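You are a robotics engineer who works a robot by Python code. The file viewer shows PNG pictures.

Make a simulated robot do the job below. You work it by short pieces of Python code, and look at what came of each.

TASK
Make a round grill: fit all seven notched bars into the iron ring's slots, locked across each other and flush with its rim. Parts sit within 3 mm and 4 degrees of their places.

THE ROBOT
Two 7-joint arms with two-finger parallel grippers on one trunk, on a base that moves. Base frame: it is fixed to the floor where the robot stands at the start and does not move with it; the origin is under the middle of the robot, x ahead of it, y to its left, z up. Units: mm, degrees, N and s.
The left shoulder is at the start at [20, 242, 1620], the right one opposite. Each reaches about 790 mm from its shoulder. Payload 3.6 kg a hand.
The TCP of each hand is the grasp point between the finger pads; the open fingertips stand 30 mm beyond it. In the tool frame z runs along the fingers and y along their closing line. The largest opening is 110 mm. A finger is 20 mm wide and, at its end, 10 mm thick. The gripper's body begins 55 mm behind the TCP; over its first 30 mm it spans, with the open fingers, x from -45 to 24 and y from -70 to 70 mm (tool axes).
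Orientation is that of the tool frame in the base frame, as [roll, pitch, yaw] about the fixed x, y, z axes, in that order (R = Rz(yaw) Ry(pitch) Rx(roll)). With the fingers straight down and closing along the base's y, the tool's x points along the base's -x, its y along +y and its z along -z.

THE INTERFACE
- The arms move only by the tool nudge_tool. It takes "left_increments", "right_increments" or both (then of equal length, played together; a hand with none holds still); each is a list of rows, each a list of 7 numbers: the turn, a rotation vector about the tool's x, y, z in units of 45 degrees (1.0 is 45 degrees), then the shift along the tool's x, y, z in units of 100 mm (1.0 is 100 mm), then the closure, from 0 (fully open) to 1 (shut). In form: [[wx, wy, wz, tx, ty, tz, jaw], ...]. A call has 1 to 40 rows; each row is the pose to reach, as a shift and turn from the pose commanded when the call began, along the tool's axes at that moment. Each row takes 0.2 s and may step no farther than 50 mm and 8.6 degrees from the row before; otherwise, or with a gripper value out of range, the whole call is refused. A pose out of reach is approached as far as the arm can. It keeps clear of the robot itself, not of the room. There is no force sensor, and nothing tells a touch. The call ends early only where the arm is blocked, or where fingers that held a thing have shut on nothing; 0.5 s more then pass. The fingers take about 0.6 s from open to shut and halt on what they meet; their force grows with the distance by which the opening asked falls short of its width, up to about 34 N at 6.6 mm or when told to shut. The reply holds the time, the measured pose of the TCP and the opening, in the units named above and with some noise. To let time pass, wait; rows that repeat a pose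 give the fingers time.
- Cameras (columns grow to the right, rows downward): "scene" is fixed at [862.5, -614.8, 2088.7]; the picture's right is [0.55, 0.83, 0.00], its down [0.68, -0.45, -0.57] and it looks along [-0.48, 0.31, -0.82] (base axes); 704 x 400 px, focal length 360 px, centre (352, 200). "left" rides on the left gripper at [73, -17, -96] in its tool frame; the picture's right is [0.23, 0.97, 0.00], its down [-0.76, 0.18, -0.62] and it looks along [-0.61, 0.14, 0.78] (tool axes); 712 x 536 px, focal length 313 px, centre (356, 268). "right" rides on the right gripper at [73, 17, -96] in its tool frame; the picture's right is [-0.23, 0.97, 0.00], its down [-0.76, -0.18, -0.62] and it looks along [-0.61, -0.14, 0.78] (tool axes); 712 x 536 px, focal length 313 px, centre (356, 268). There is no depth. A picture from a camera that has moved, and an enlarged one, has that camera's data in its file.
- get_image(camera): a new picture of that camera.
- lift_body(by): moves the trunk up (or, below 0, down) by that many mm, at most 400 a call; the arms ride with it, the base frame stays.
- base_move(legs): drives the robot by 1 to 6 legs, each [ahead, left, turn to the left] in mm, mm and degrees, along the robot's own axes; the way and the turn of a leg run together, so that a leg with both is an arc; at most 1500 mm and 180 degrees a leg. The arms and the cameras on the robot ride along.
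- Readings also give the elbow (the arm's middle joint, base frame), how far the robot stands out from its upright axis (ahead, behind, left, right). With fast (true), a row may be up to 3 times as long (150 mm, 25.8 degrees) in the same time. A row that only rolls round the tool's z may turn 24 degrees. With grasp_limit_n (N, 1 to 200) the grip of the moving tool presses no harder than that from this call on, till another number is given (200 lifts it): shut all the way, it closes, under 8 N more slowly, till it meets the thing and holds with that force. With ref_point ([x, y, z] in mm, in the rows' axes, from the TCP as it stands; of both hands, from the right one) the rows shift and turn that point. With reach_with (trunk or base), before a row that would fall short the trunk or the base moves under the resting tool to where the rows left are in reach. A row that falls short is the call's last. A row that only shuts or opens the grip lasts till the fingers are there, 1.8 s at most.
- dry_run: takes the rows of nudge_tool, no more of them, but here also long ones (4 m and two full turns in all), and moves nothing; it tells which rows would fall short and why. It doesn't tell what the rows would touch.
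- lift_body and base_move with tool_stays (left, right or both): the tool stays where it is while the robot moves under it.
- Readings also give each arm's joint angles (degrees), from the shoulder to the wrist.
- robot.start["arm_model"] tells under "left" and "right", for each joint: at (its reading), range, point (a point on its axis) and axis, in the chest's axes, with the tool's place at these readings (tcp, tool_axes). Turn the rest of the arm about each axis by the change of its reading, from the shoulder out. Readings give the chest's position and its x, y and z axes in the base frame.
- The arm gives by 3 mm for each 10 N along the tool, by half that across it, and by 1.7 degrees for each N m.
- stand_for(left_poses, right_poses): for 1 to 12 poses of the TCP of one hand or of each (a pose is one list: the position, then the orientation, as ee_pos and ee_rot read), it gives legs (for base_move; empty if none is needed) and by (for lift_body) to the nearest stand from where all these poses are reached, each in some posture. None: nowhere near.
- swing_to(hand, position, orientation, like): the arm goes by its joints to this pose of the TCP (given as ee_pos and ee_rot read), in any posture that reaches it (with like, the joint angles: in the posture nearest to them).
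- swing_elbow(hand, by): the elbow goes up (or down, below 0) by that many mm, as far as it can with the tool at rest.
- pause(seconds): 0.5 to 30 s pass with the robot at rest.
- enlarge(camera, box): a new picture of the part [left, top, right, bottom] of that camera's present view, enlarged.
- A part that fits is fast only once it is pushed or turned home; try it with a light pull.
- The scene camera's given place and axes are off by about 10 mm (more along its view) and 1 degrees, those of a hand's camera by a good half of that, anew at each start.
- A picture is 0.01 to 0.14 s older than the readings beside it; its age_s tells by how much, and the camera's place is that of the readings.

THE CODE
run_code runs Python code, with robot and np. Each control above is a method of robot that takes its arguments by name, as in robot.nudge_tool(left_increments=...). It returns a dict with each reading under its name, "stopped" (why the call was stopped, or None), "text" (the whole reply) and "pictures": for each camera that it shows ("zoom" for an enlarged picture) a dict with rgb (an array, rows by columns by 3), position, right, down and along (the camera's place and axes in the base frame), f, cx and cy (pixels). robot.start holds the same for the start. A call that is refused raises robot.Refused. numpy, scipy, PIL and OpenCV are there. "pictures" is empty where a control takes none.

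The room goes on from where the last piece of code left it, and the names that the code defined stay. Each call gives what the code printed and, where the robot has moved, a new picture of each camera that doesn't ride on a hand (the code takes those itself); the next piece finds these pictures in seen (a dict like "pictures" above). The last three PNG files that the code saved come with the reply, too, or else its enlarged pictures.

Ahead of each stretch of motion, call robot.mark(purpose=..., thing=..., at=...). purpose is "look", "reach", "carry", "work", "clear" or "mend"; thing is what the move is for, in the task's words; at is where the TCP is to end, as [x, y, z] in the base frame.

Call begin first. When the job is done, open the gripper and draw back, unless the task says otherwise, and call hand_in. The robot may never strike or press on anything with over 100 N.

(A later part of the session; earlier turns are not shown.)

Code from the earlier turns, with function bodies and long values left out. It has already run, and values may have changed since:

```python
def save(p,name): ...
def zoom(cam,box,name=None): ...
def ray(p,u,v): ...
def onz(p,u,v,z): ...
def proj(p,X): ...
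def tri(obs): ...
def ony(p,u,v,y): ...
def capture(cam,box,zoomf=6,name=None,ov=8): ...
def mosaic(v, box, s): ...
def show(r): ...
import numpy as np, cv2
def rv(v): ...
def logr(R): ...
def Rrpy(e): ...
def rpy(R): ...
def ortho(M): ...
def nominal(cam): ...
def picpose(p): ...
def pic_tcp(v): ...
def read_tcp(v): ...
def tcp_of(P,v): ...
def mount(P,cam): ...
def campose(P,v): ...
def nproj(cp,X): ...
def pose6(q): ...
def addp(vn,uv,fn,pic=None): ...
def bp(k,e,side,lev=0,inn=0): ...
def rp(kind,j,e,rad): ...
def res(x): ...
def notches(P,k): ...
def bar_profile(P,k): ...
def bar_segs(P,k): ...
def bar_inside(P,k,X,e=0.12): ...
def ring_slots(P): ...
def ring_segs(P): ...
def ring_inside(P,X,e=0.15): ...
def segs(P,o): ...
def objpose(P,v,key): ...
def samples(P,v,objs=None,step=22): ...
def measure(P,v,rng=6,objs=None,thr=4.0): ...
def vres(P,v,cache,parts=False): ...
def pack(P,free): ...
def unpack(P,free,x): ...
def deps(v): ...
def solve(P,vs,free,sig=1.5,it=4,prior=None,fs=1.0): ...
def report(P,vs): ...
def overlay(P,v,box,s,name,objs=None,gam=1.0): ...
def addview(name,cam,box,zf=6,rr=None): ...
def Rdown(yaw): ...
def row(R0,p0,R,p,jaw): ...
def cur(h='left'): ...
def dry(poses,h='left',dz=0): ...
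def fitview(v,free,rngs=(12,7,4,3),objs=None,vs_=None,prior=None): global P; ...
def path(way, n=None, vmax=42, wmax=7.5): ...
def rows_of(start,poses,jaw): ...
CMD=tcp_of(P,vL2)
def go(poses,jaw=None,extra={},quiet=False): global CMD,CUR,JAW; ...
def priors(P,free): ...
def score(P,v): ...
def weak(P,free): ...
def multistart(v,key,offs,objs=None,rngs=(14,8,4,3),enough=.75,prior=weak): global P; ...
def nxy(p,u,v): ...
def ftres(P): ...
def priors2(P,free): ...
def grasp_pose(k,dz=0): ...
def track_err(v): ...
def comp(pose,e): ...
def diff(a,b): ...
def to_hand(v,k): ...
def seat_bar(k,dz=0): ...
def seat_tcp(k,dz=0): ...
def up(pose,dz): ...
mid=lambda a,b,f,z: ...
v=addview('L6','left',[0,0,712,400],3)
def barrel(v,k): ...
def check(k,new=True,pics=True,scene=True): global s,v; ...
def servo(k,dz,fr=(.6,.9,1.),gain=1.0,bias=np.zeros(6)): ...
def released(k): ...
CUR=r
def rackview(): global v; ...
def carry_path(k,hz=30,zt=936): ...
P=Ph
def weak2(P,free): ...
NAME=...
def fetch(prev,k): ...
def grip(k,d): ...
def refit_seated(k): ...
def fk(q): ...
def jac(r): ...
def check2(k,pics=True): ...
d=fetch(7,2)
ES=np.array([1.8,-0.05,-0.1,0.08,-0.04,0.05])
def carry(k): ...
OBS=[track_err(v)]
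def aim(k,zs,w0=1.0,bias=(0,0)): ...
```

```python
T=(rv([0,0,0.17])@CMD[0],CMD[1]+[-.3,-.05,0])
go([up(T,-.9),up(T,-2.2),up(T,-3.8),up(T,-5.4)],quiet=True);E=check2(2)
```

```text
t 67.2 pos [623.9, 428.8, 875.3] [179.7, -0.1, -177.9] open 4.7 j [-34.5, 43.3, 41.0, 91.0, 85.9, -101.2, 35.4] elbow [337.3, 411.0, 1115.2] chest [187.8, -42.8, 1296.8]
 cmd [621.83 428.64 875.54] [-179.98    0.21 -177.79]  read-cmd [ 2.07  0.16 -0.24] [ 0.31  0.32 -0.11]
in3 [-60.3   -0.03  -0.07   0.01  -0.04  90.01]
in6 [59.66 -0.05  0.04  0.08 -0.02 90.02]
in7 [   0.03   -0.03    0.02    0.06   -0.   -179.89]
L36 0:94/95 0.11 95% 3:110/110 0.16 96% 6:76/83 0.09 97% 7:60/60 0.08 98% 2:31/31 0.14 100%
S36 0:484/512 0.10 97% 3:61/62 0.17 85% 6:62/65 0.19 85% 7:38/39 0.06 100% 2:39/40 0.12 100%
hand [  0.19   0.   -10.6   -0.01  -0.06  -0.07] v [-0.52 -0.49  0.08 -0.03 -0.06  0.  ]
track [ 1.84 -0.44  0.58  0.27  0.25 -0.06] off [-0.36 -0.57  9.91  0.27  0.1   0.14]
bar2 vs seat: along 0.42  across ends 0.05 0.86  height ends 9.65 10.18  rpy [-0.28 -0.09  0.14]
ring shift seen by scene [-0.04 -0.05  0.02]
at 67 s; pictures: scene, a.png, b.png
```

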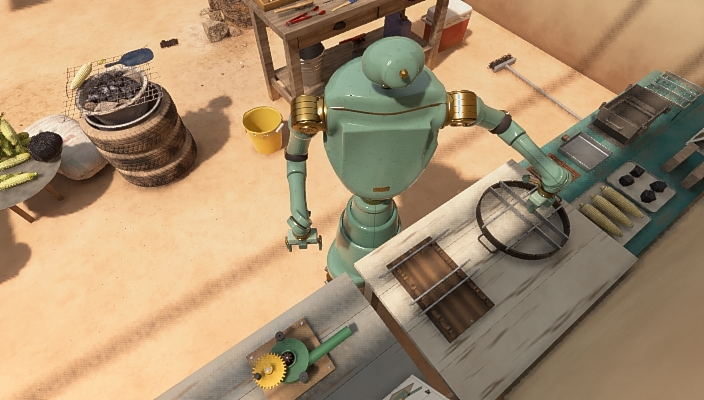

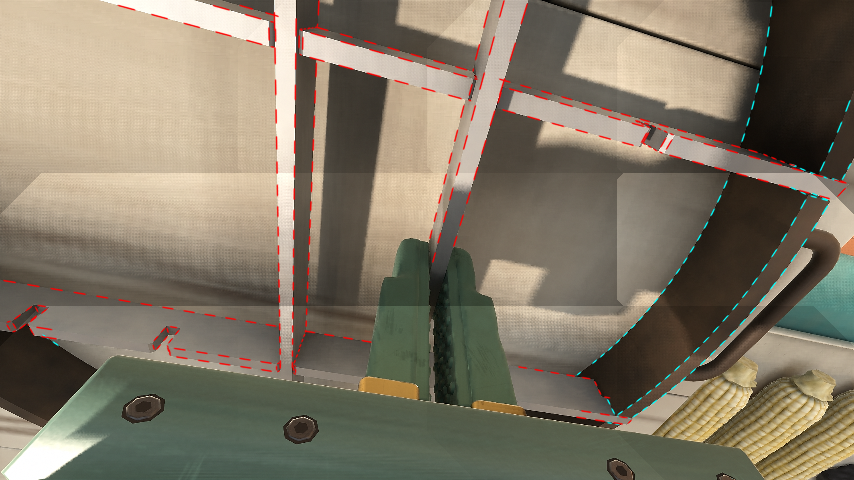

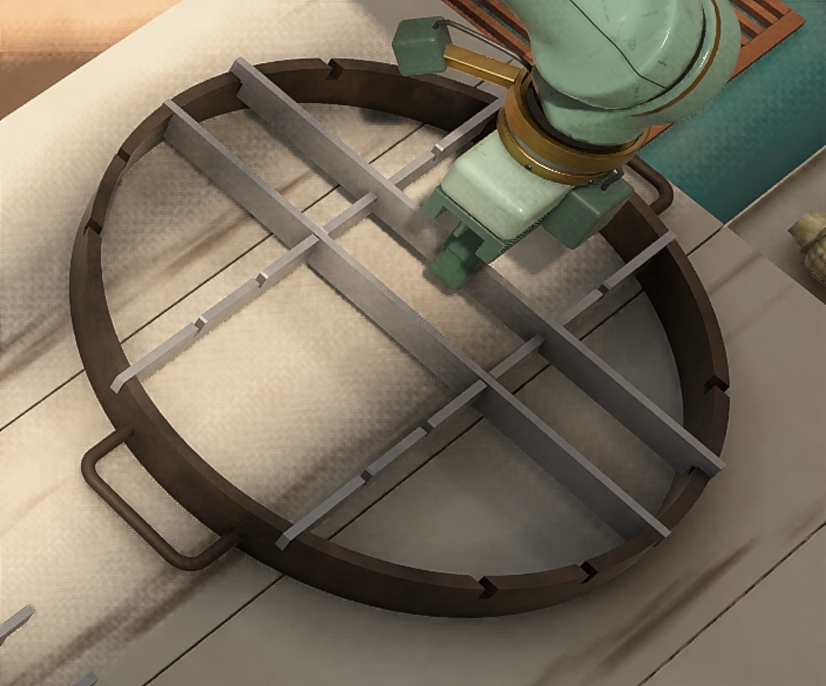

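```python
def home(k):
    robot.mark(purpose='work',thing='press the '+NAME[k]+' home, flush with the rim',at=seat_tcp(k)[1].round().tolist())
    servo(k,-2.5,fr=(.25,.55,.82,1.),gain=np.array([.4,.4,0,0,0,.4]));return check2(k)
E=home(2)
```

```text
t 68.2 pos [624.0, 428.8, 865.9] [180.0, 0.3, -177.9] open 4.7 j [-33.3, 42.7, 39.9, 89.2, 84.4, -99.4, 33.4] elbow [339.7, 408.8, 1109.2] chest [188.2, -42.1, 1297.1]
 cmd [621.98 428.87 863.13] [-179.98    0.21 -177.84]  read-cmd [ 2.02 -0.07  2.77] [ 0.02 -0.09 -0.06]
in3 [-60.34  -0.01  -0.11  -0.07  -0.04  90.01]
in6 [59.81  0.02  0.06  1.11 -0.04 89.99]
in7 [   0.03    0.02   -0.03    0.06   -0.01 -179.88]
L37 0:74/75 0.09 97% 3:111/113 0.14 98% 6:43/45 0.30 95% 7:56/58 0.07 100% 2:28/30 0.08 96%
S37 0:488/518 0.10 96% 3:64/64 0.14 89% 6:64/66 0.28 90% 7:39/39 0.06 100% 2:33/35 0.10 96%
hand [  0.2   -0.   -10.85  -0.01  -0.24  -0.1 ] v [ 0.27  0.03  0.27 -0.02 -0.02  0.01]
track [ 1.95 -0.4   3.22  0.02 -0.07 -0.06] off [-0.08 -0.29 -0.1   0.01 -0.04  0.05]
bar2 vs seat: along 0.07  across ends 0.13 0.44  height ends 0.02 -0.23  rpy [-0.01  0.04  0.05]
ring shift seen by scene [-0.04 -0.06  0.01]
at 68 s; pictures: scene, a.png, b.png
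```

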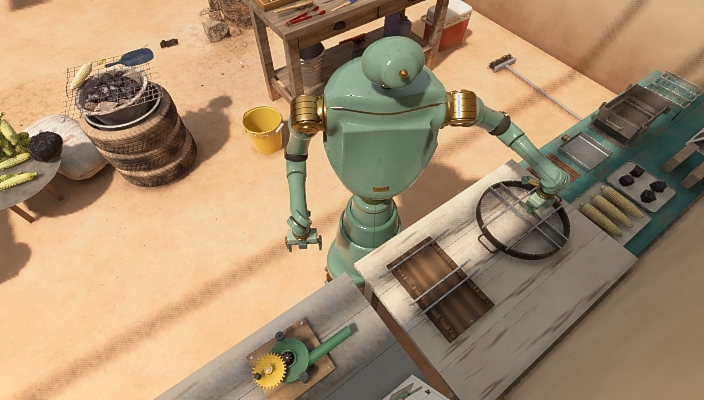

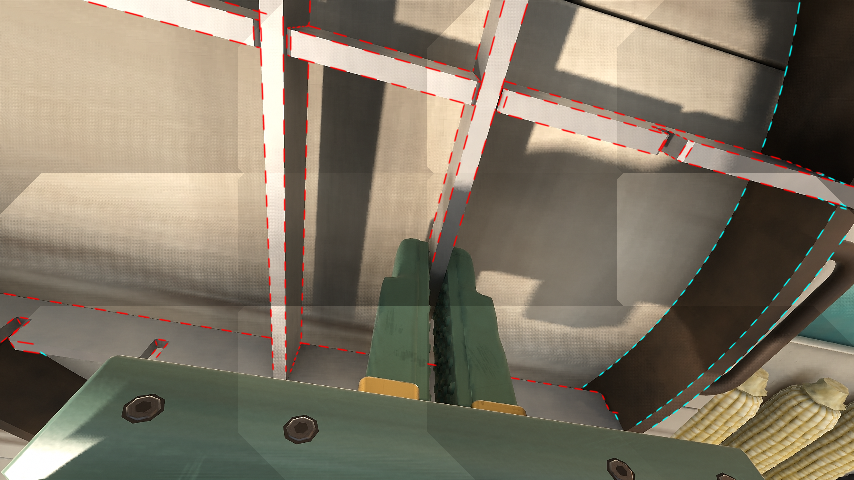

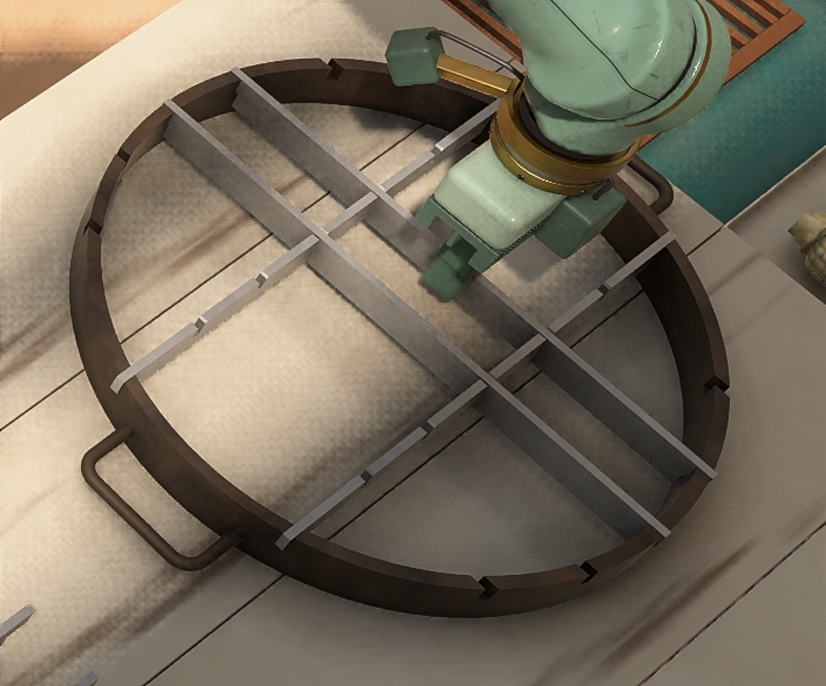

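```python
EG=np.array([0.8,0.4,0.3,0.05,0.15,-0.03])
d=fetch(2,1)
```

```text
19 every row is in reach
t 68.8 pos [623.1, 428.8, 863.5] [180.0, 0.3, -177.9] open 25.8 j [-33.1, 42.5, 39.6, 89.2, 84.1, -99.2, 33.3] elbow [340.1, 407.7, 1107.0] chest [188.5, -41.8, 1297.0]
 cmd [621.98 428.87 863.13] [-179.98    0.21 -177.84]  read-cmd [ 1.12 -0.07  0.37] [ 0.02 -0.09 -0.06]
t 73.0 pos [514.1, -90.5, 872.4] [179.8, -0.2, 91.6] open 25.8 j [21.9, 23.1, -49.5, 110.5, 76.2, -130.1, 43.0] elbow [469.9, 190.1, 1020.1] chest [187.6, -41.3, 1298.6]
 cmd [512.65 -92.71 872.32] [179.85   0.06  91.98]  read-cmd [1.45 2.21 0.08] [ 0.26 -0.04 -0.38]
score 0.9682539682539683 [ 0.81  0.39 -0.66  0.02 -0.02  0.06]
L38 1:60/62 0.12 100% 4:42/42 0.09 97% 5:21/22 0.15 100%
track [ 2.06  1.76 -0.13  0.27 -0.07 -0.27]
off [ 1.26  1.36 -0.43  0.22 -0.22 -0.24]
at 73 s; pictures: scene, a.png
```

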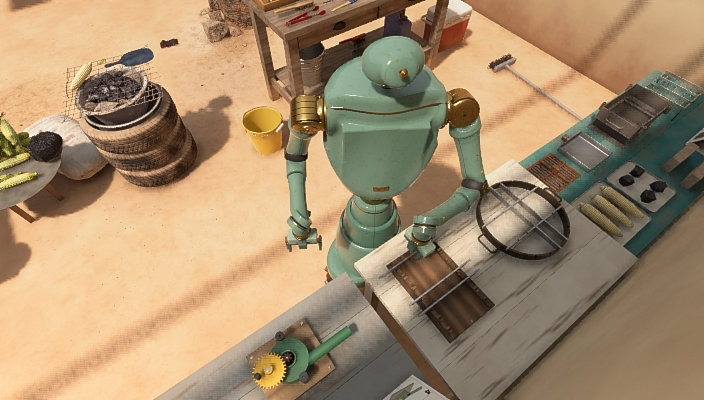

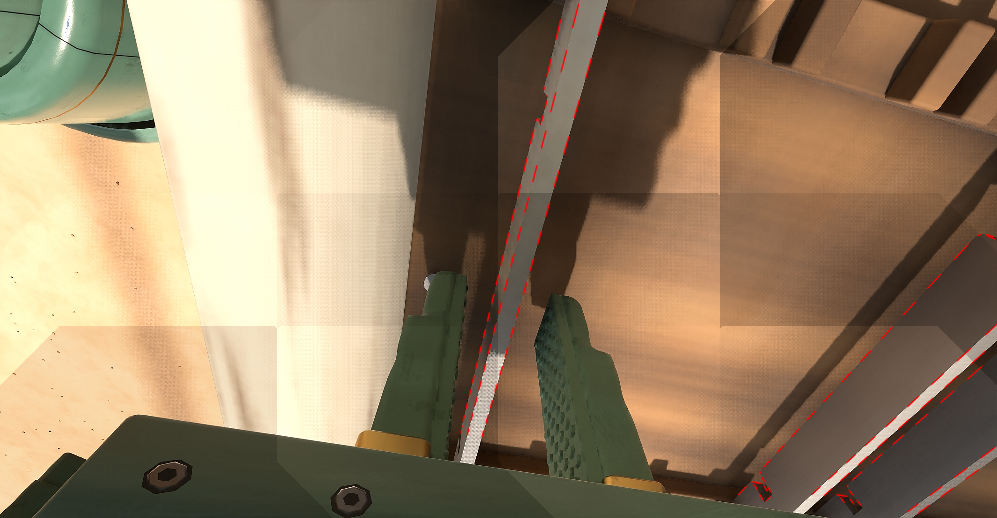

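```python
grip(1,d)
ES=np.array([1.9,-0.05,0.3,0.1,0.02,0.0])
P['hand1'][[1,3,5]]=[0,0,-.07]
E=carry(1);OBS=[track_err(v)]
```

```text
t 74.1 pos [514.1, -90.7, 873.4] [179.9, -0.2, 91.7] open 4.7 j [21.9, 23.0, -49.6, 110.6, 76.5, -130.4, 43.5] elbow [469.9, 190.1, 1020.1] chest [187.6, -41.4, 1298.6]
 cmd [511.77 -92.71 872.32] [179.85   0.06  91.98]  read-cmd [2.33 2.01 1.08] [ 0.25  0.06 -0.28]
score 0.9841269841269841 [-0.23  0.   -0.07 -0.02  0.02  0.01]
L39 4:40/40 0.07 100% 5:22/23 0.07 100%
track [ 1.54  1.14  0.73  0.25  0.02 -0.2 ]
if unmoved [-0.77 -0.1  -9.43 -0.08  0.2   0.17]
hand [-0.91  0.   -9.81  0.01  0.23 -0.01]
L39 1:36/38 0.11 97%
19 every row is in reach
t 78.2 pos [625.1, 325.6, 893.1] [-179.8, -0.4, -178.0] open 4.8 j [-38.5, 52.3, 29.0, 106.8, 87.9, -97.1, 58.1] elbow [364.8, 431.4, 1146.8] chest [188.4, -41.3, 1297.1]
 cmd [624.62 324.84 894.12] [-179.9    -0.22 -177.99]  read-cmd [ 0.48  0.76 -1.02] [-0.11  0.18 -0.01]
in2 [   0.01   51.63    0.     -0.04   -0.01 -179.96]
in3 [-60.25  -0.05  -0.01  -0.06  -0.03  90.  ]
in6 [59.76 -0.02  0.02  0.06 -0.01 90.  ]
in7 [   0.07   -0.02   -0.03   -0.05    0.   -179.88]
L40 0:124/124 0.10 97% 2:54/58 0.05 100% 3:116/117 0.12 98% 6:103/108 0.06 100% 7:51/53 0.07 100% 1:34/37 0.12 100%
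S40 0:455/481 0.10 98% 2:31/33 0.08 100% 3:47/47 0.18 89% 6:61/64 0.19 86% 7:34/36 0.09 94% 1:45/48 0.12 100%
hand [-0.87  0.01 -9.41 -0.01  0.14 -0.06] v [ 0.17 -0.12  0.82  0.07 -0.08  0.  ]
track [ 1.74  0.79 -0.04 -0.01  0.03  0.01] off [-0.19  0.83 29.06 -0.1   0.1   0.01]
bar1 vs seat: along 0.20  across ends -0.84 -0.76  height ends 28.77 29.35  rpy [ 0.1  -0.1   0.01]
ring shift seen by scene [-0.03 -0.06  0.01]
at 78 s; pictures: scene, a.png, b.png
```

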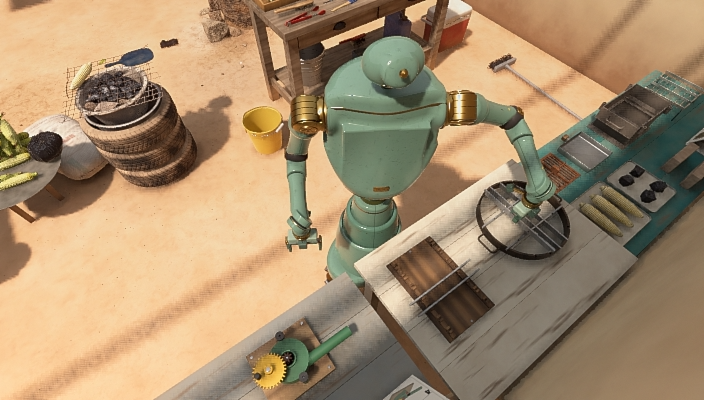

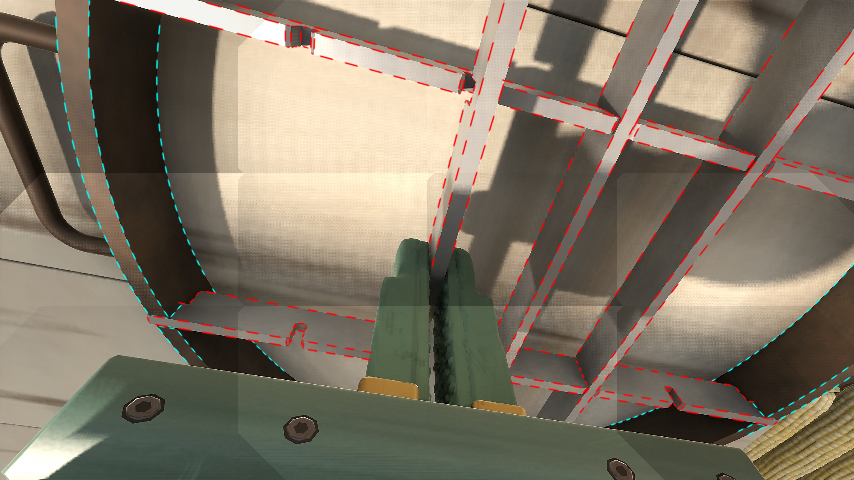

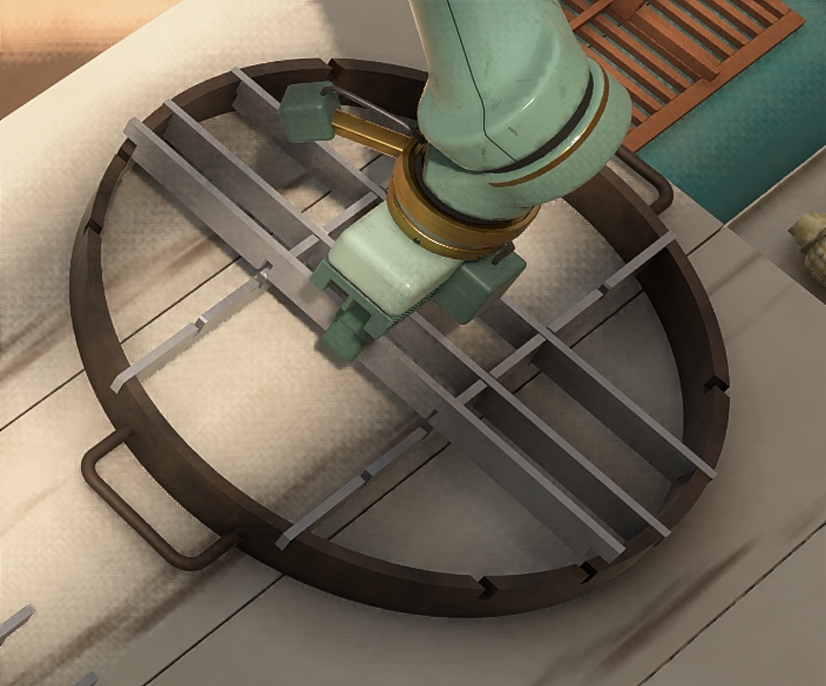

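```python
aim(1,[26.5,22,17.5,15.2],bias=(-.15,0));E=check2(1);OBS.append(track_err(v))
```

```text
t 79.4 pos [626.8, 325.3, 879.0] [-179.9, -0.3, -178.0] open 4.8 j [-36.8, 51.5, 26.5, 105.0, 85.8, -95.3, 56.7] elbow [365.1, 428.8, 1138.8] chest [188.5, -41.4, 1297.1]
 cmd [624.57 324.43 880.04] [-179.94   -0.12 -178.  ]  read-cmd [ 2.23  0.87 -1.04] [-0.05  0.18 -0.  ]
in2 [   0.03   51.74   -0.12    0.      0.01 -179.97]
in3 [-60.24  -0.06  -0.01  -0.06  -0.02  90.  ]
in6 [59.73 -0.02  0.03  0.07 -0.01 89.99]
in7 [   0.08    0.     -0.08   -0.01   -0.01 -179.87]
L41 0:112/112 0.12 99% 2:55/56 0.04 100% 3:112/115 0.14 98% 6:93/95 0.06 98% 7:57/57 0.07 100% 1:31/35 0.10 100%
S41 0:449/474 0.10 98% 2:31/33 0.09 96% 3:40/43 0.18 85% 6:57/61 0.17 89% 7:31/33 0.10 100% 1:44/44 0.10 100%
hand [-0.9  -0.   -9.63 -0.01  0.16 -0.08] v [ 0.37 -0.98  0.08 -0.    0.01 -0.04]
track [ 1.45  0.32  0.02 -0.08  0.16 -0.01] off [-0.49 -0.04 14.81 -0.12  0.12 -0.03]
bar1 vs seat: along 0.54  across ends 0.17 -0.03  height ends 14.45 15.17  rpy [ 0.12 -0.13 -0.03]
ring shift seen by scene [-0.04 -0.05  0.01]
at 79 s; pictures: scene, a.png, b.png
```

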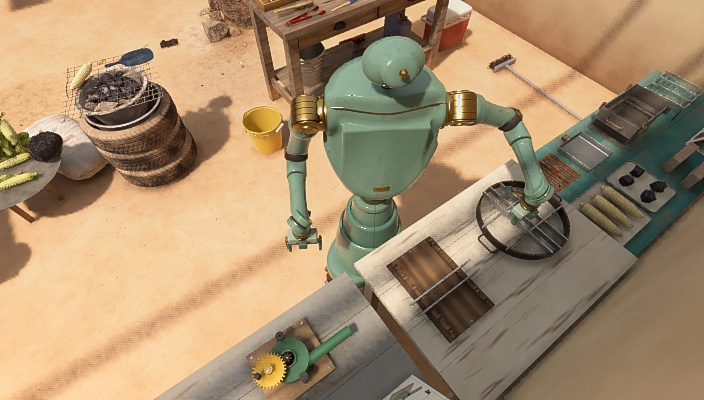

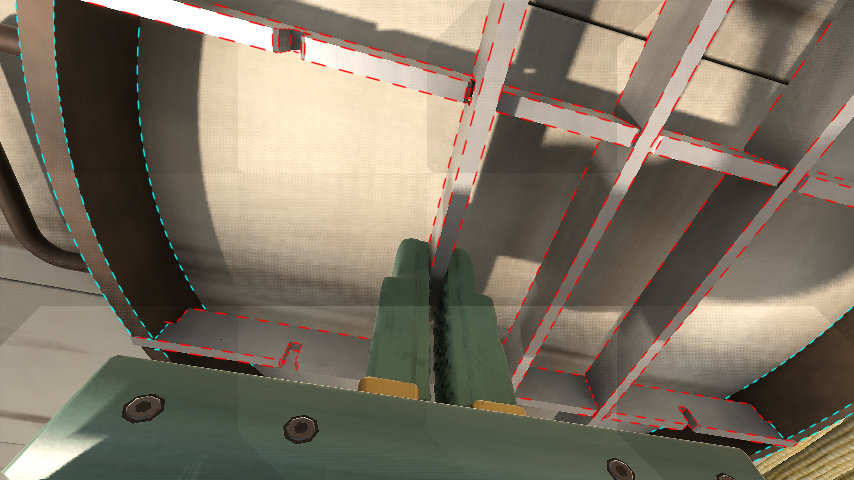

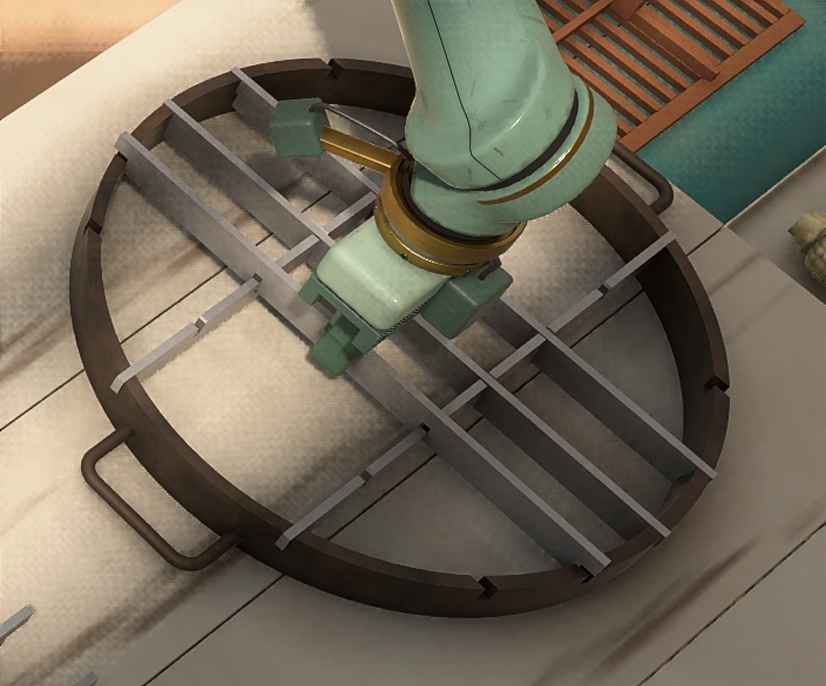

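```python
T=(CMD[0],CMD[1]+[.15,0,0])
go([up(T,-1.6),up(T,-3.4),up(T,-5.6)],quiet=True);E=check2(1)
if E[:,2].max()<10.8: E=home(1)
```

```text
t 80.4 pos [625.6, 325.4, 875.2] [-179.9, -0.3, -178.1] open 4.8 j [-36.0, 51.2, 25.6, 104.2, 85.0, -94.6, 56.0] elbow [366.9, 423.3, 1138.1] chest [188.5, -41.4, 1297.1]
 cmd [624.72 324.43 874.44] [-179.94   -0.12 -178.  ]  read-cmd [0.88 0.97 0.76] [-0.05  0.18 -0.1 ]
in2 [   0.04   51.66   -0.06   -0.03    0.   -179.96]
in3 [-60.24  -0.08  -0.02  -0.07  -0.02  90.  ]
in6 [59.74 -0.06  0.02  0.06 -0.02 90.  ]
in7 [   0.08   -0.04   -0.04   -0.04   -0.   -179.87]
L42 0:97/97 0.14 98% 2:54/55 0.05 100% 3:108/113 0.14 98% 6:73/77 0.06 98% 7:60/60 0.07 100% 1:32/35 0.09 100%
S42 0:449/475 0.10 98% 2:30/31 0.10 96% 3:40/41 0.17 92% 6:57/61 0.16 87% 7:31/33 0.12 100% 1:38/38 0.12 100%
hand [-0.91 -0.   -9.68 -0.01  0.16 -0.08] v [ 0.24  0.27 -0.12  0.01 -0.04  0.06]
track [ 1.83  0.77  0.41 -0.09  0.11 -0.  ] off [ 0.05  0.42  9.56 -0.14  0.07 -0.02]
bar1 vs seat: along -0.03  across ends -0.30 -0.43  height ends 9.33 9.78  rpy [ 0.13 -0.08 -0.02]
ring shift seen by scene [-0.04 -0.05  0.01]
t 81.5 pos [625.4, 324.7, 866.0] [180.0, -0.2, -178.1] open 4.8 j [-34.5, 50.7, 23.6, 102.5, 83.5, -93.4, 54.9] elbow [365.3, 421.8, 1132.4] chest [187.0, -41.3, 1297.4]
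 cmd [624.7  324.26 862.38] [-179.94   -0.12 -177.99]  read-cmd [0.7  0.44 3.62] [ 0.06  0.08 -0.11]
in2 [   0.01   51.69   -0.06    0.02    0.04 -180.02]
in3 [-60.27  -0.04   0.    -0.06  -0.03  89.98]
in6 [59.69 -0.02  0.07 -0.08 -0.01 89.99]
in7 [   0.05    0.06   -0.14    0.03    0.04 -179.91]
L43 0:75/75 0.15 98% 2:48/49 0.06 100% 3:111/113 0.15 99% 6:42/42 0.11 97% 7:60/60 0.04 100% 1:30/31 0.08 100%
S43 0:450/474 0.10 99% 2:27/34 0.12 92% 3:39/40 0.12 89% 6:58/61 0.18 91% 7:29/31 0.14 100% 1:35/35 0.15 100%
hand [-0.88  0.01 -9.58 -0.01  0.22 -0.04] v [ 0.9  -0.24  0.13 -0.02 -0.02  0.03]
track [ 1.59  0.88  2.76  0.06  0.08 -0.01] off [-0.24  0.34 -0.05  0.01 -0.02  0.01]
bar1 vs seat: along 0.22  across ends -0.40 -0.31  height ends 0.00 -0.11  rpy [-0.01  0.02  0.01]
ring shift seen by scene [-0.05 -0.04  0.02]
at 82 s; pictures: scene, a.png, b.png
```

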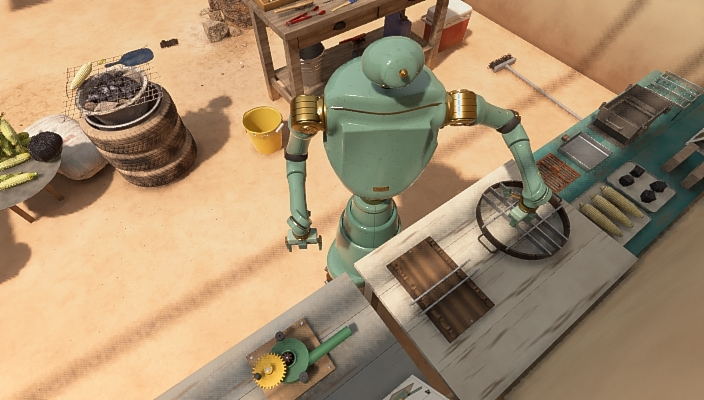

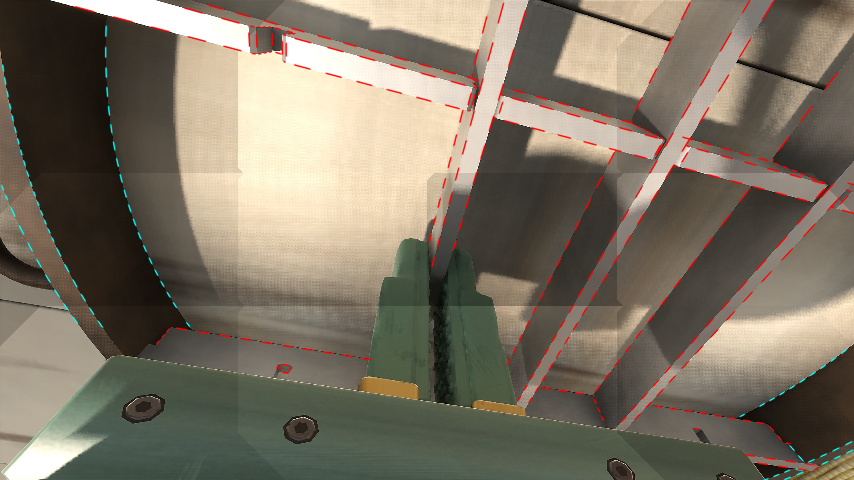

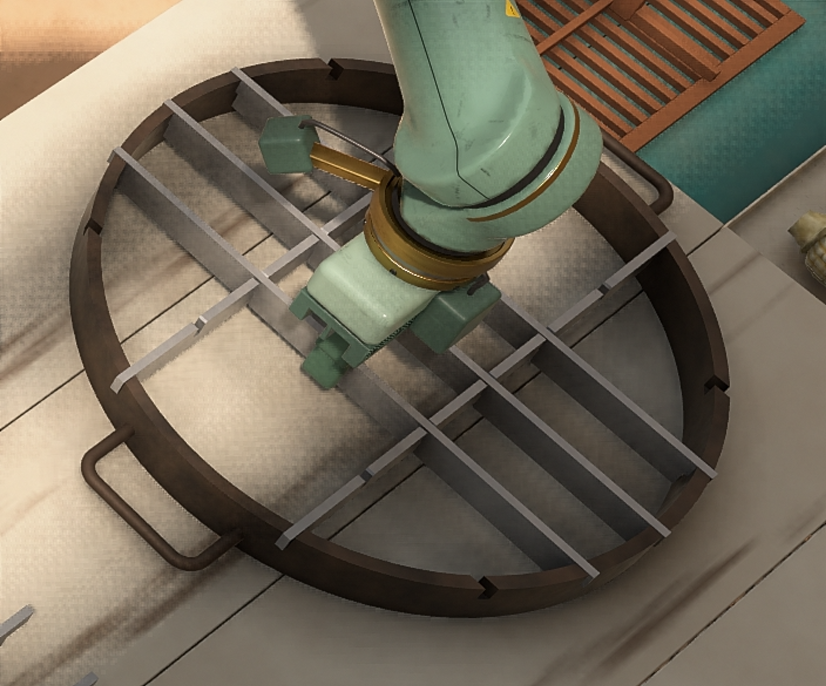

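```python
EG=np.array([0.9,0.6,0.2,0.1,0.1,-0.05])
d=fetch(1,4)
```

```text
18 every row is in reach
t 82.4 pos [626.9, 326.1, 862.3] [180.0, -0.2, -178.1] open 26.1 j [-34.4, 50.5, 23.4, 102.3, 83.1, -93.1, 54.7] elbow [365.8, 423.7, 1130.6] chest [188.4, -42.1, 1297.2]
 cmd [624.7  324.26 862.38] [-179.94   -0.12 -177.99]  read-cmd [ 2.2   1.84 -0.08] [ 0.06  0.08 -0.11]
t 86.5 pos [651.4, -89.3, 871.4] [179.6, -0.1, 92.1] open 26.1 j [33.0, 23.4, -41.2, 88.4, 76.0, -119.1, 18.9] elbow [522.2, 170.8, 1050.1] chest [187.7, -42.1, 1297.5]
 cmd [650.5  -88.21 872.43] [179.9    0.1   91.99]  read-cmd [ 0.9  -1.09 -1.03] [ 0.21 -0.3   0.11]
score 0.991304347826087 [ 0.45  0.38 -0.19 -0.06  0.06 -0.  ]
L44 4:61/61 0.07 100% 5:53/54 0.08 100%
track [ 1.02 -0.49 -1.83  0.16 -0.25  0.09]
off [ 0.12 -1.09 -2.03  0.06 -0.35  0.14]
at 86 s; pictures: scene, a.png
```

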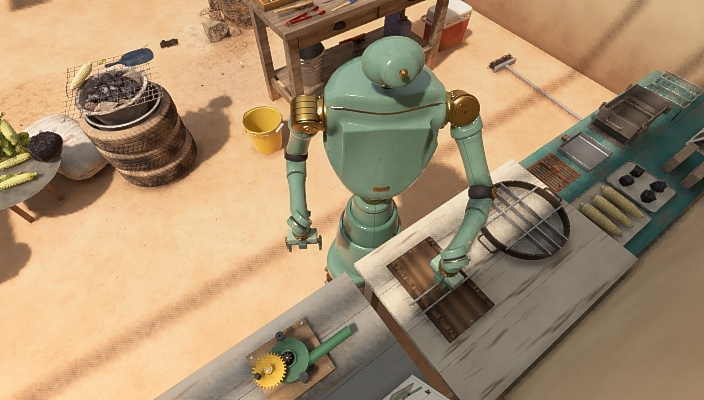

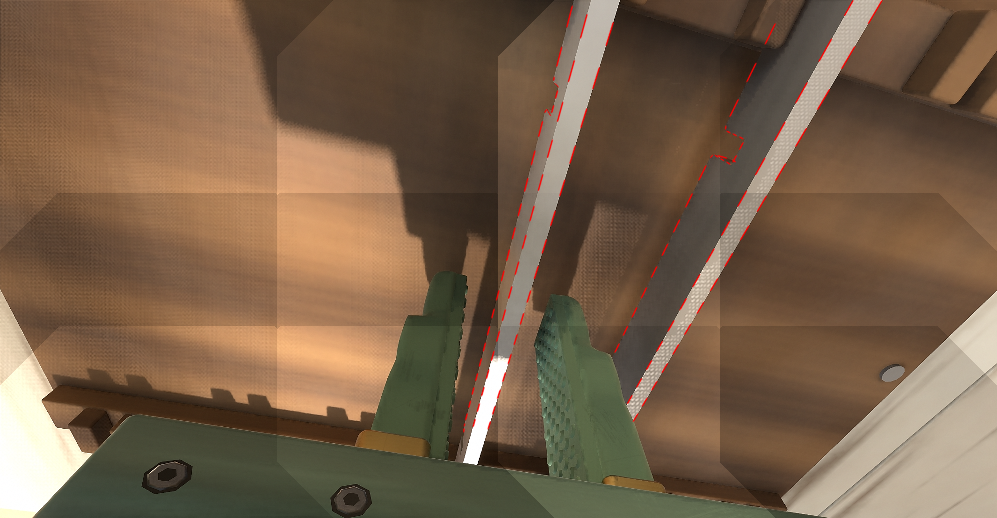

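```python
grip(4,d)
ES=np.array([1.9,0.0,0.3,0.08,0.08,-0.03])
P['hand4'][[1,3,5]]=[0,0,-.07]
E=carry(4);OBS=[track_err(v)]
```

```text
t 87.0 pos [651.4, -89.3, 871.8] [179.7, -0.1, 92.2] open 4.6 j [33.1, 23.4, -41.2, 88.4, 76.1, -119.2, 19.0] elbow [522.2, 170.8, 1050.1] chest [187.6, -42.1, 1297.5]
 cmd [650.5  -88.21 872.43] [179.9    0.1   91.99]  read-cmd [ 0.9  -1.09 -0.63] [ 0.21 -0.2   0.21]
score 0.9841269841269841 [ 0.29  0.32  0.   -0.    0.   -0.01]
L45 5:62/63 0.05 100%
track [ 0.81 -0.56 -1.24  0.22 -0.23  0.13]
if unmoved [ 1.14 -0.09 -7.56  0.31  0.11 -0.18]
hand [ 1.13  0.   -7.28  0.03  0.07 -0.08]
L45 4:37/37 0.13 100%
21 every row is in reach
t 91.5 pos [624.5, 482.6, 890.6] [-180.0, 0.1, -178.3] open 4.6 j [-41.5, 49.1, 44.7, 82.7, 92.0, -94.5, 25.6] elbow [345.6, 436.2, 1150.2] chest [187.6, -41.3, 1297.3]
 cmd [621.33 480.77 891.58] [-179.92    0.01 -177.96]  read-cmd [ 3.17  1.83 -0.98] [ 0.09 -0.09 -0.34]
in1 [  -0.18  -51.66    0.04    0.02    0.01 -179.99]
in2 [  -0.02   51.6     0.05    0.03   -0.01 -179.97]
in3 [-60.28  -0.07  -0.01  -0.03  -0.01  90.  ]
in6 [59.68  0.    0.08  0.06 -0.03 90.01]
in7 [   0.15   -0.05    0.05    0.02    0.   -179.88]
L46 0:119/121 0.12 98% 1:23/26 0.04 100% 2:62/62 0.06 98% 3:65/65 0.10 98% 6:64/69 0.07 100% 7:49/51 0.04 100% 4:36/36 0.07 100%
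S46 0:449/471 0.10 97% 1:38/38 0.09 97% 2:36/38 0.05 97% 3:55/55 0.18 85% 6:56/58 0.16 89% 7:35/39 0.07 100% 4:39/43 0.16 100%
hand [ 1.01  0.   -7.48  0.    0.06 -0.07] v [-0.69 -1.36  0.08 -0.07 -0.06  0.02]
track [ 2.38  0.36 -0.44 -0.03 -0.17 -0.29] off [ 0.6   0.36 28.06 -0.12 -0.24 -0.26]
bar4 vs seat: along -0.69  across ends 0.33 -0.93  height ends 28.62 27.48  rpy [ 0.13  0.23 -0.26]
ring shift seen by scene [-0.05 -0.06  0.02]
at 91 s; pictures: scene, a.png, b.png
```

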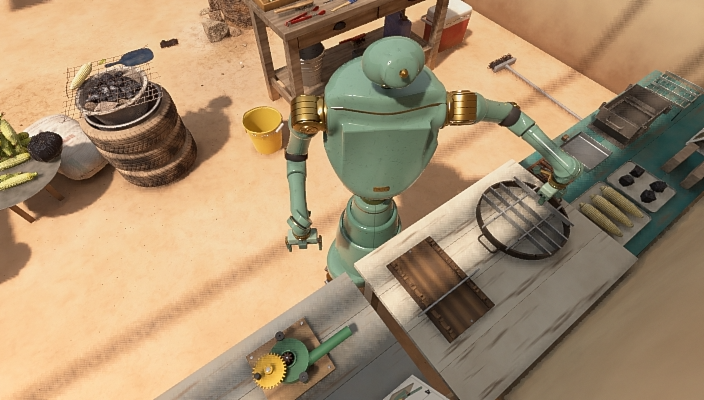

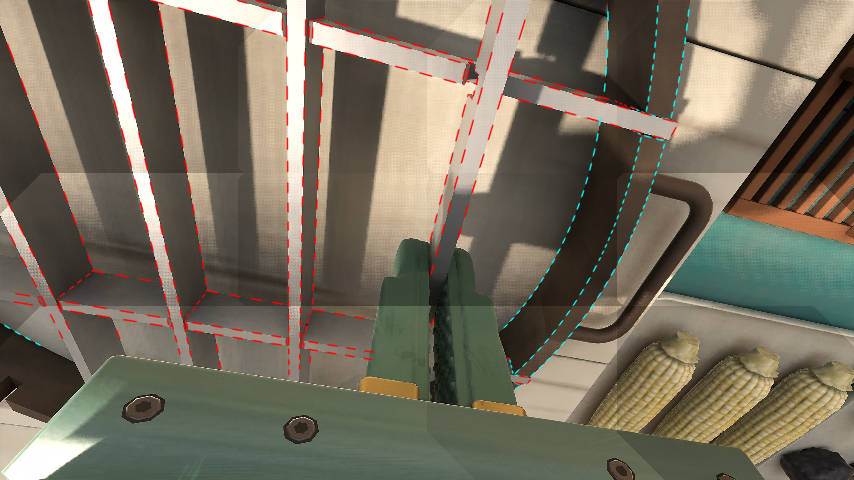

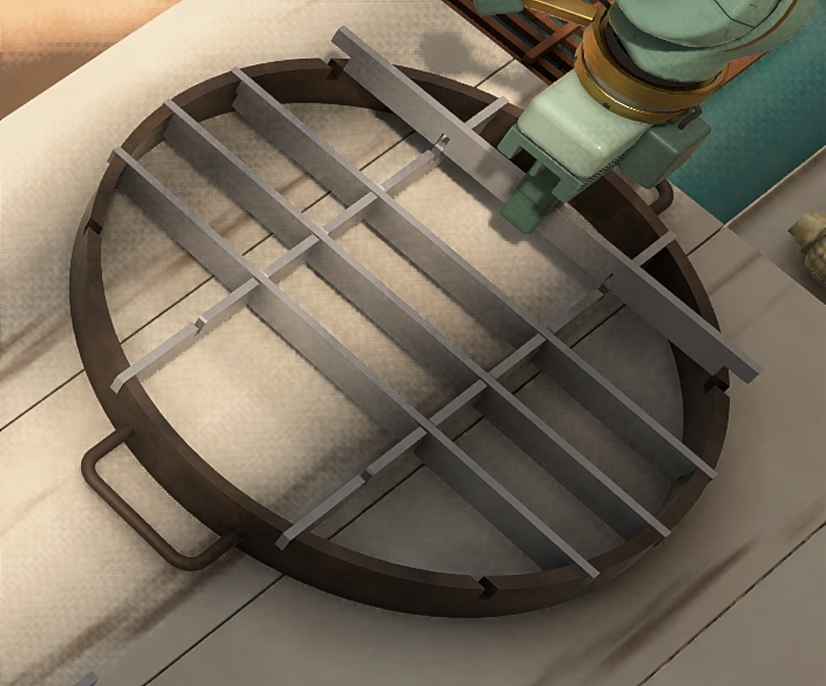

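```python
aim(4,[26.3,22.5,18,15.2],w0=.7,bias=(-.15,-.15));E=check2(4);OBS.append(track_err(v))
```

```text
t 92.5 pos [622.9, 480.6, 878.7] [-179.8, 0.1, -177.8] open 4.6 j [-39.9, 48.7, 42.8, 81.0, 90.5, -92.9, 24.7] elbow [345.5, 430.1, 1137.6] chest [187.6, -41.3, 1297.2]
 cmd [620.78 480.41 878.24] [-179.99   -0.13 -177.8 ]  read-cmd [2.12 0.19 0.46] [-0.18 -0.23  0.  ]
in1 [  -0.19  -51.63    0.01    0.01    0.01 -179.99]
in2 [  -0.03   51.64   -0.      0.06    0.   -179.97]
in3 [-60.28  -0.02  -0.08  -0.03  -0.01  90.  ]
in6 [59.64  0.05  0.09  0.05 -0.04 90.03]
in7 [   0.12   -0.01    0.      0.02    0.   -179.89]
L47 0:121/123 0.16 98% 1:16/20 0.04 100% 2:59/60 0.07 100% 3:65/66 0.12 98% 6:53/57 0.07 100% 7:49/50 0.03 100% 4:36/36 0.10 100%
S47 0:444/469 0.10 98% 1:38/38 0.08 97% 2:37/38 0.07 97% 3:53/54 0.18 86% 6:55/58 0.18 90% 7:35/39 0.07 100% 4:37/40 0.19 94%
hand [ 1.02  0.01 -7.39 -0.    0.05 -0.06] v [ 0.36 -0.07  0.46  0.05 -0.07  0.03]
track [ 2.25  0.45  0.53 -0.15 -0.28  0.05] off [-0.09  0.08 15.77 -0.16 -0.2   0.24]
bar4 vs seat: along 0.02  across ends -0.61 0.56  height ends 16.23 15.30  rpy [0.17 0.19 0.24]
ring shift seen by scene [-0.05 -0.05  0.02]
at 92 s; pictures: scene, a.png, b.png
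```

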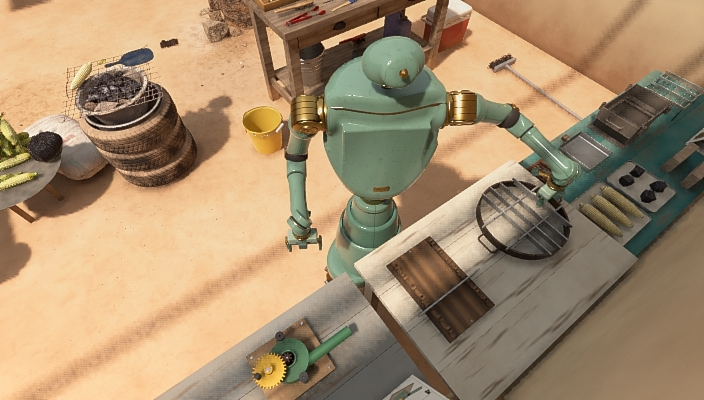

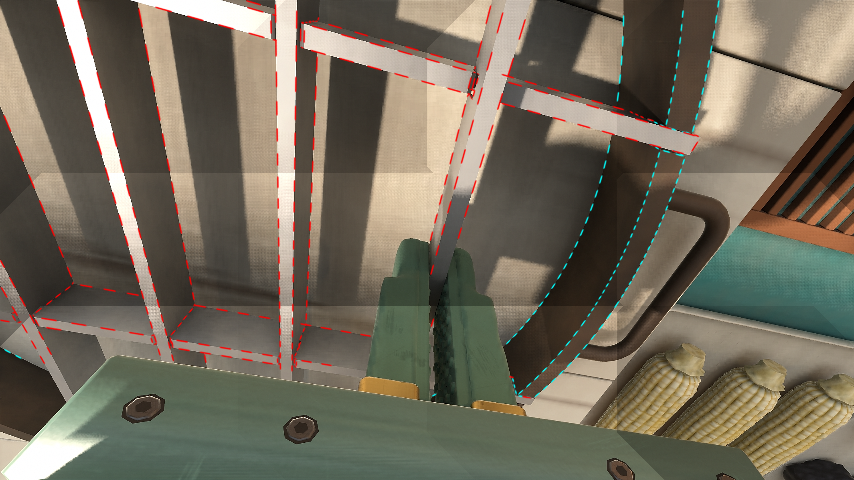

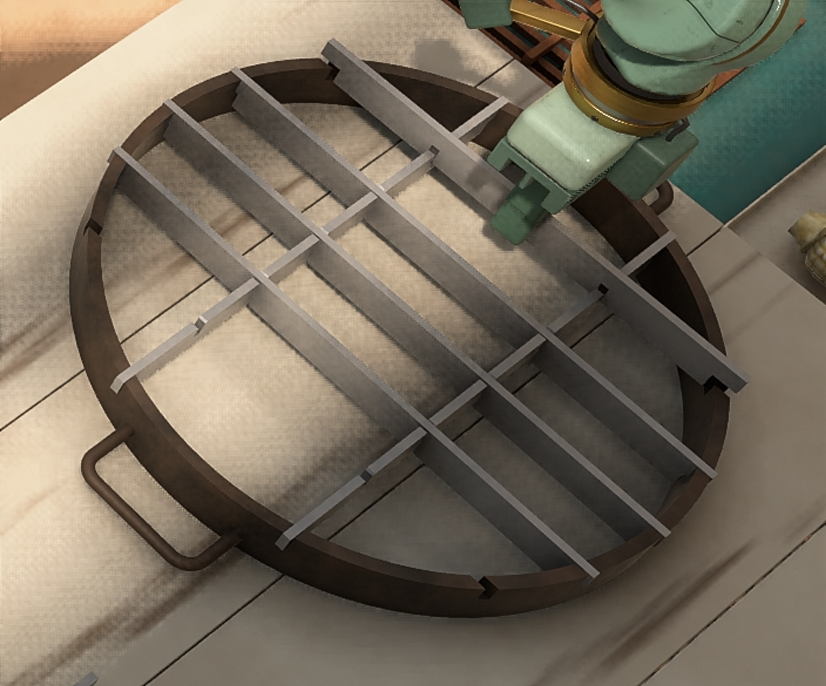

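```python
T=(rv([0,0,-.14])@CMD[0],CMD[1]+[0,-.05,0])
go([up(T,-1.2),up(T,-2.8),up(T,-4.4),up(T,-6.2)],quiet=True);E=check2(4)
if E[:,2].max()<10.8: E=home(4)
```

```text
t 93.5 pos [623.2, 481.1, 872.9] [-179.9, 0.0, -177.8] open 4.6 j [-39.0, 48.7, 41.7, 80.1, 89.9, -92.2, 24.2] elbow [350.3, 428.5, 1140.9] chest [187.6, -41.3, 1297.3]
 cmd [620.78 480.36 872.04] [-179.99   -0.13 -177.94]  read-cmd [2.42 0.74 0.86] [-0.09 -0.13  0.14]
in1 [  -0.2   -51.62   -0.02   -0.07   -0.03 -179.96]
in2 [   0.1    51.61    0.03    0.05   -0.1  -179.89]
in3 [-60.2   -0.2   -0.06  -0.13   0.06  90.03]
in6 [59.93  0.08 -0.05  0.13  0.05 89.93]
in7 [   0.08   -0.02   -0.01    0.02   -0.05 -179.85]
L48 0:116/120 0.15 95% 1:15/16 0.06 100% 2:57/60 0.09 100% 3:67/68 0.13 98% 6:36/42 0.11 94% 7:44/44 0.03 100% 4:36/36 0.09 97%
S48 0:447/470 0.10 98% 1:37/38 0.09 97% 2:39/39 0.07 100% 3:54/54 0.35 83% 6:54/55 0.18 92% 7:37/39 0.09 94% 4:33/36 0.30 96%
hand [ 0.95  0.   -7.53 -0.01 -0.03 -0.09] v [ 0.16 -0.43 -0.08 -0.01 -0.1   0.1 ]
track [ 2.38 -0.06  1.33 -0.09 -0.24  0.25] off [ 0.12 -0.47 10.23 -0.1  -0.08  0.27]
bar4 vs seat: along -0.13  across ends -0.15 1.17  height ends 10.42 10.03  rpy [0.1  0.08 0.27]
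ring shift seen by scene [-0.05 -0.05 -0.02]
t 94.7 pos [622.2, 481.2, 863.1] [-180.0, 0.0, -177.8] open 4.6 j [-37.5, 48.3, 40.1, 78.5, 88.6, -90.7, 22.9] elbow [352.0, 425.7, 1135.0] chest [187.5, -41.7, 1297.3]
 cmd [620.73 480.54 859.31] [-179.99   -0.13 -178.05]  read-cmd [1.47 0.66 3.79] [ 0.01 -0.13  0.25]
in1 [  -0.24  -51.63   -0.03   -0.14   -0.04 -179.96]
in2 [   0.25   51.66   -0.02    0.06   -0.1  -179.89]
in3 [-60.23  -0.18  -0.11  -0.13   0.05  90.03]
in6 [59.98  0.1  -0.1   0.19  0.05 89.92]
in7 [   0.09    0.01   -0.05    0.02   -0.03 -179.85]
L49 0:117/124 0.14 99% 1:8/9 0.06 100% 2:55/58 0.10 100% 3:71/74 0.16 98% 6:19/19 0.10 94% 7:43/44 0.06 100% 4:31/31 0.11 100%
S49 0:459/478 0.10 99% 1:37/38 0.10 97% 2:38/39 0.08 100% 3:53/53 0.32 88% 6:54/54 0.17 94% 7:36/39 0.08 94% 4:29/31 0.46 96%
hand [ 0.98  0.   -7.51 -0.01 -0.08 -0.11] v [-0.17 -0.42 -0.07 -0.01 -0.14  0.09]
track [ 2.16 -0.1   3.71  0.01 -0.26  0.3 ] off [-0.16 -0.32 -0.1   0.01 -0.05  0.2 ]
bar4 vs seat: along 0.16  across ends -0.18 0.81  height ends 0.02 -0.22  rpy [-0.01  0.05  0.2 ]
ring shift seen by scene [-0.04 -0.05 -0.01]
at 95 s; pictures: scene, a.png, b.png
```

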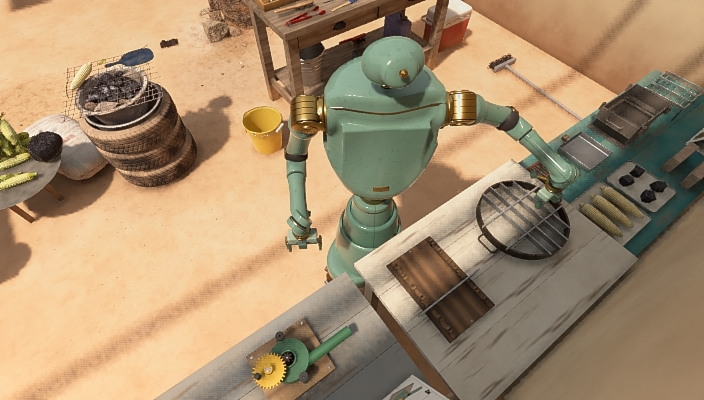

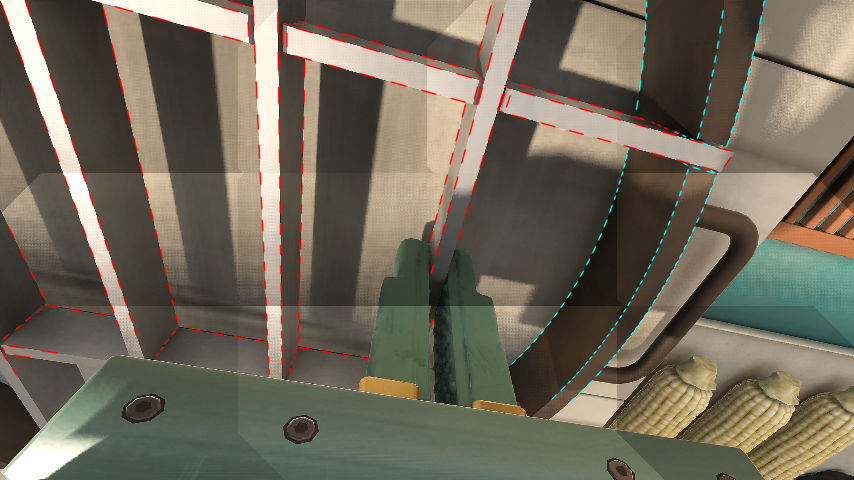

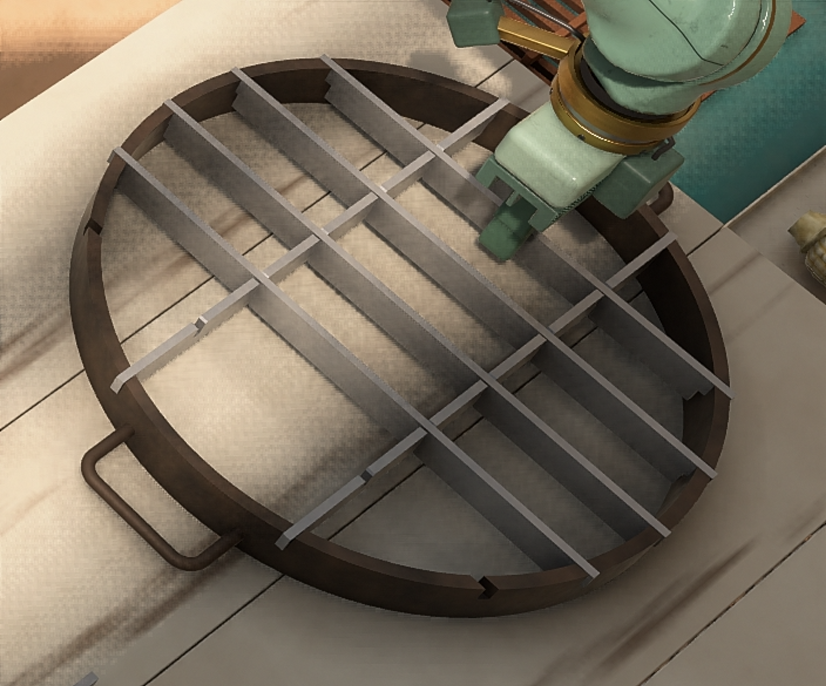

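```python
EG=np.array([0.8,0.4,-0.6,0.12,0.0,0.03])
d=fetch(4,5)
```

```text
20 every row is in reach
t 95.3 pos [623.8, 480.9, 860.7] [-180.0, -0.1, -177.8] open 25.4 j [-37.2, 48.2, 39.7, 78.3, 88.3, -90.5, 22.8] elbow [353.9, 427.6, 1133.4] chest [187.6, -41.5, 1297.2]
 cmd [620.73 480.54 859.31] [-179.99   -0.13 -178.05]  read-cmd [3.07 0.36 1.39] [ 0.01 -0.03  0.25]
t 99.6 pos [695.7, -85.1, 873.7] [179.9, 0.0, 92.2] open 25.4 j [38.2, 23.2, -40.2, 79.2, 76.3, -115.6, 11.0] elbow [538.2, 160.0, 1065.9] chest [188.7, -42.2, 1298.6]
 cmd [696.58 -86.45 873.23] [-180.      0.12   91.91]  read-cmd [-0.88  1.35  0.47] [ 0.12 -0.1   0.29]
score 1.0 [ 0.53  0.35  0.06  0.02  0.02 -0.09]
L50 5:64/64 0.04 100%
track [-0.29  1.27  1.17  0.11 -0.03  0.17]
off [-1.09  0.87  1.77 -0.01 -0.03  0.14]
at 100 s; pictures: scene, a.png
```

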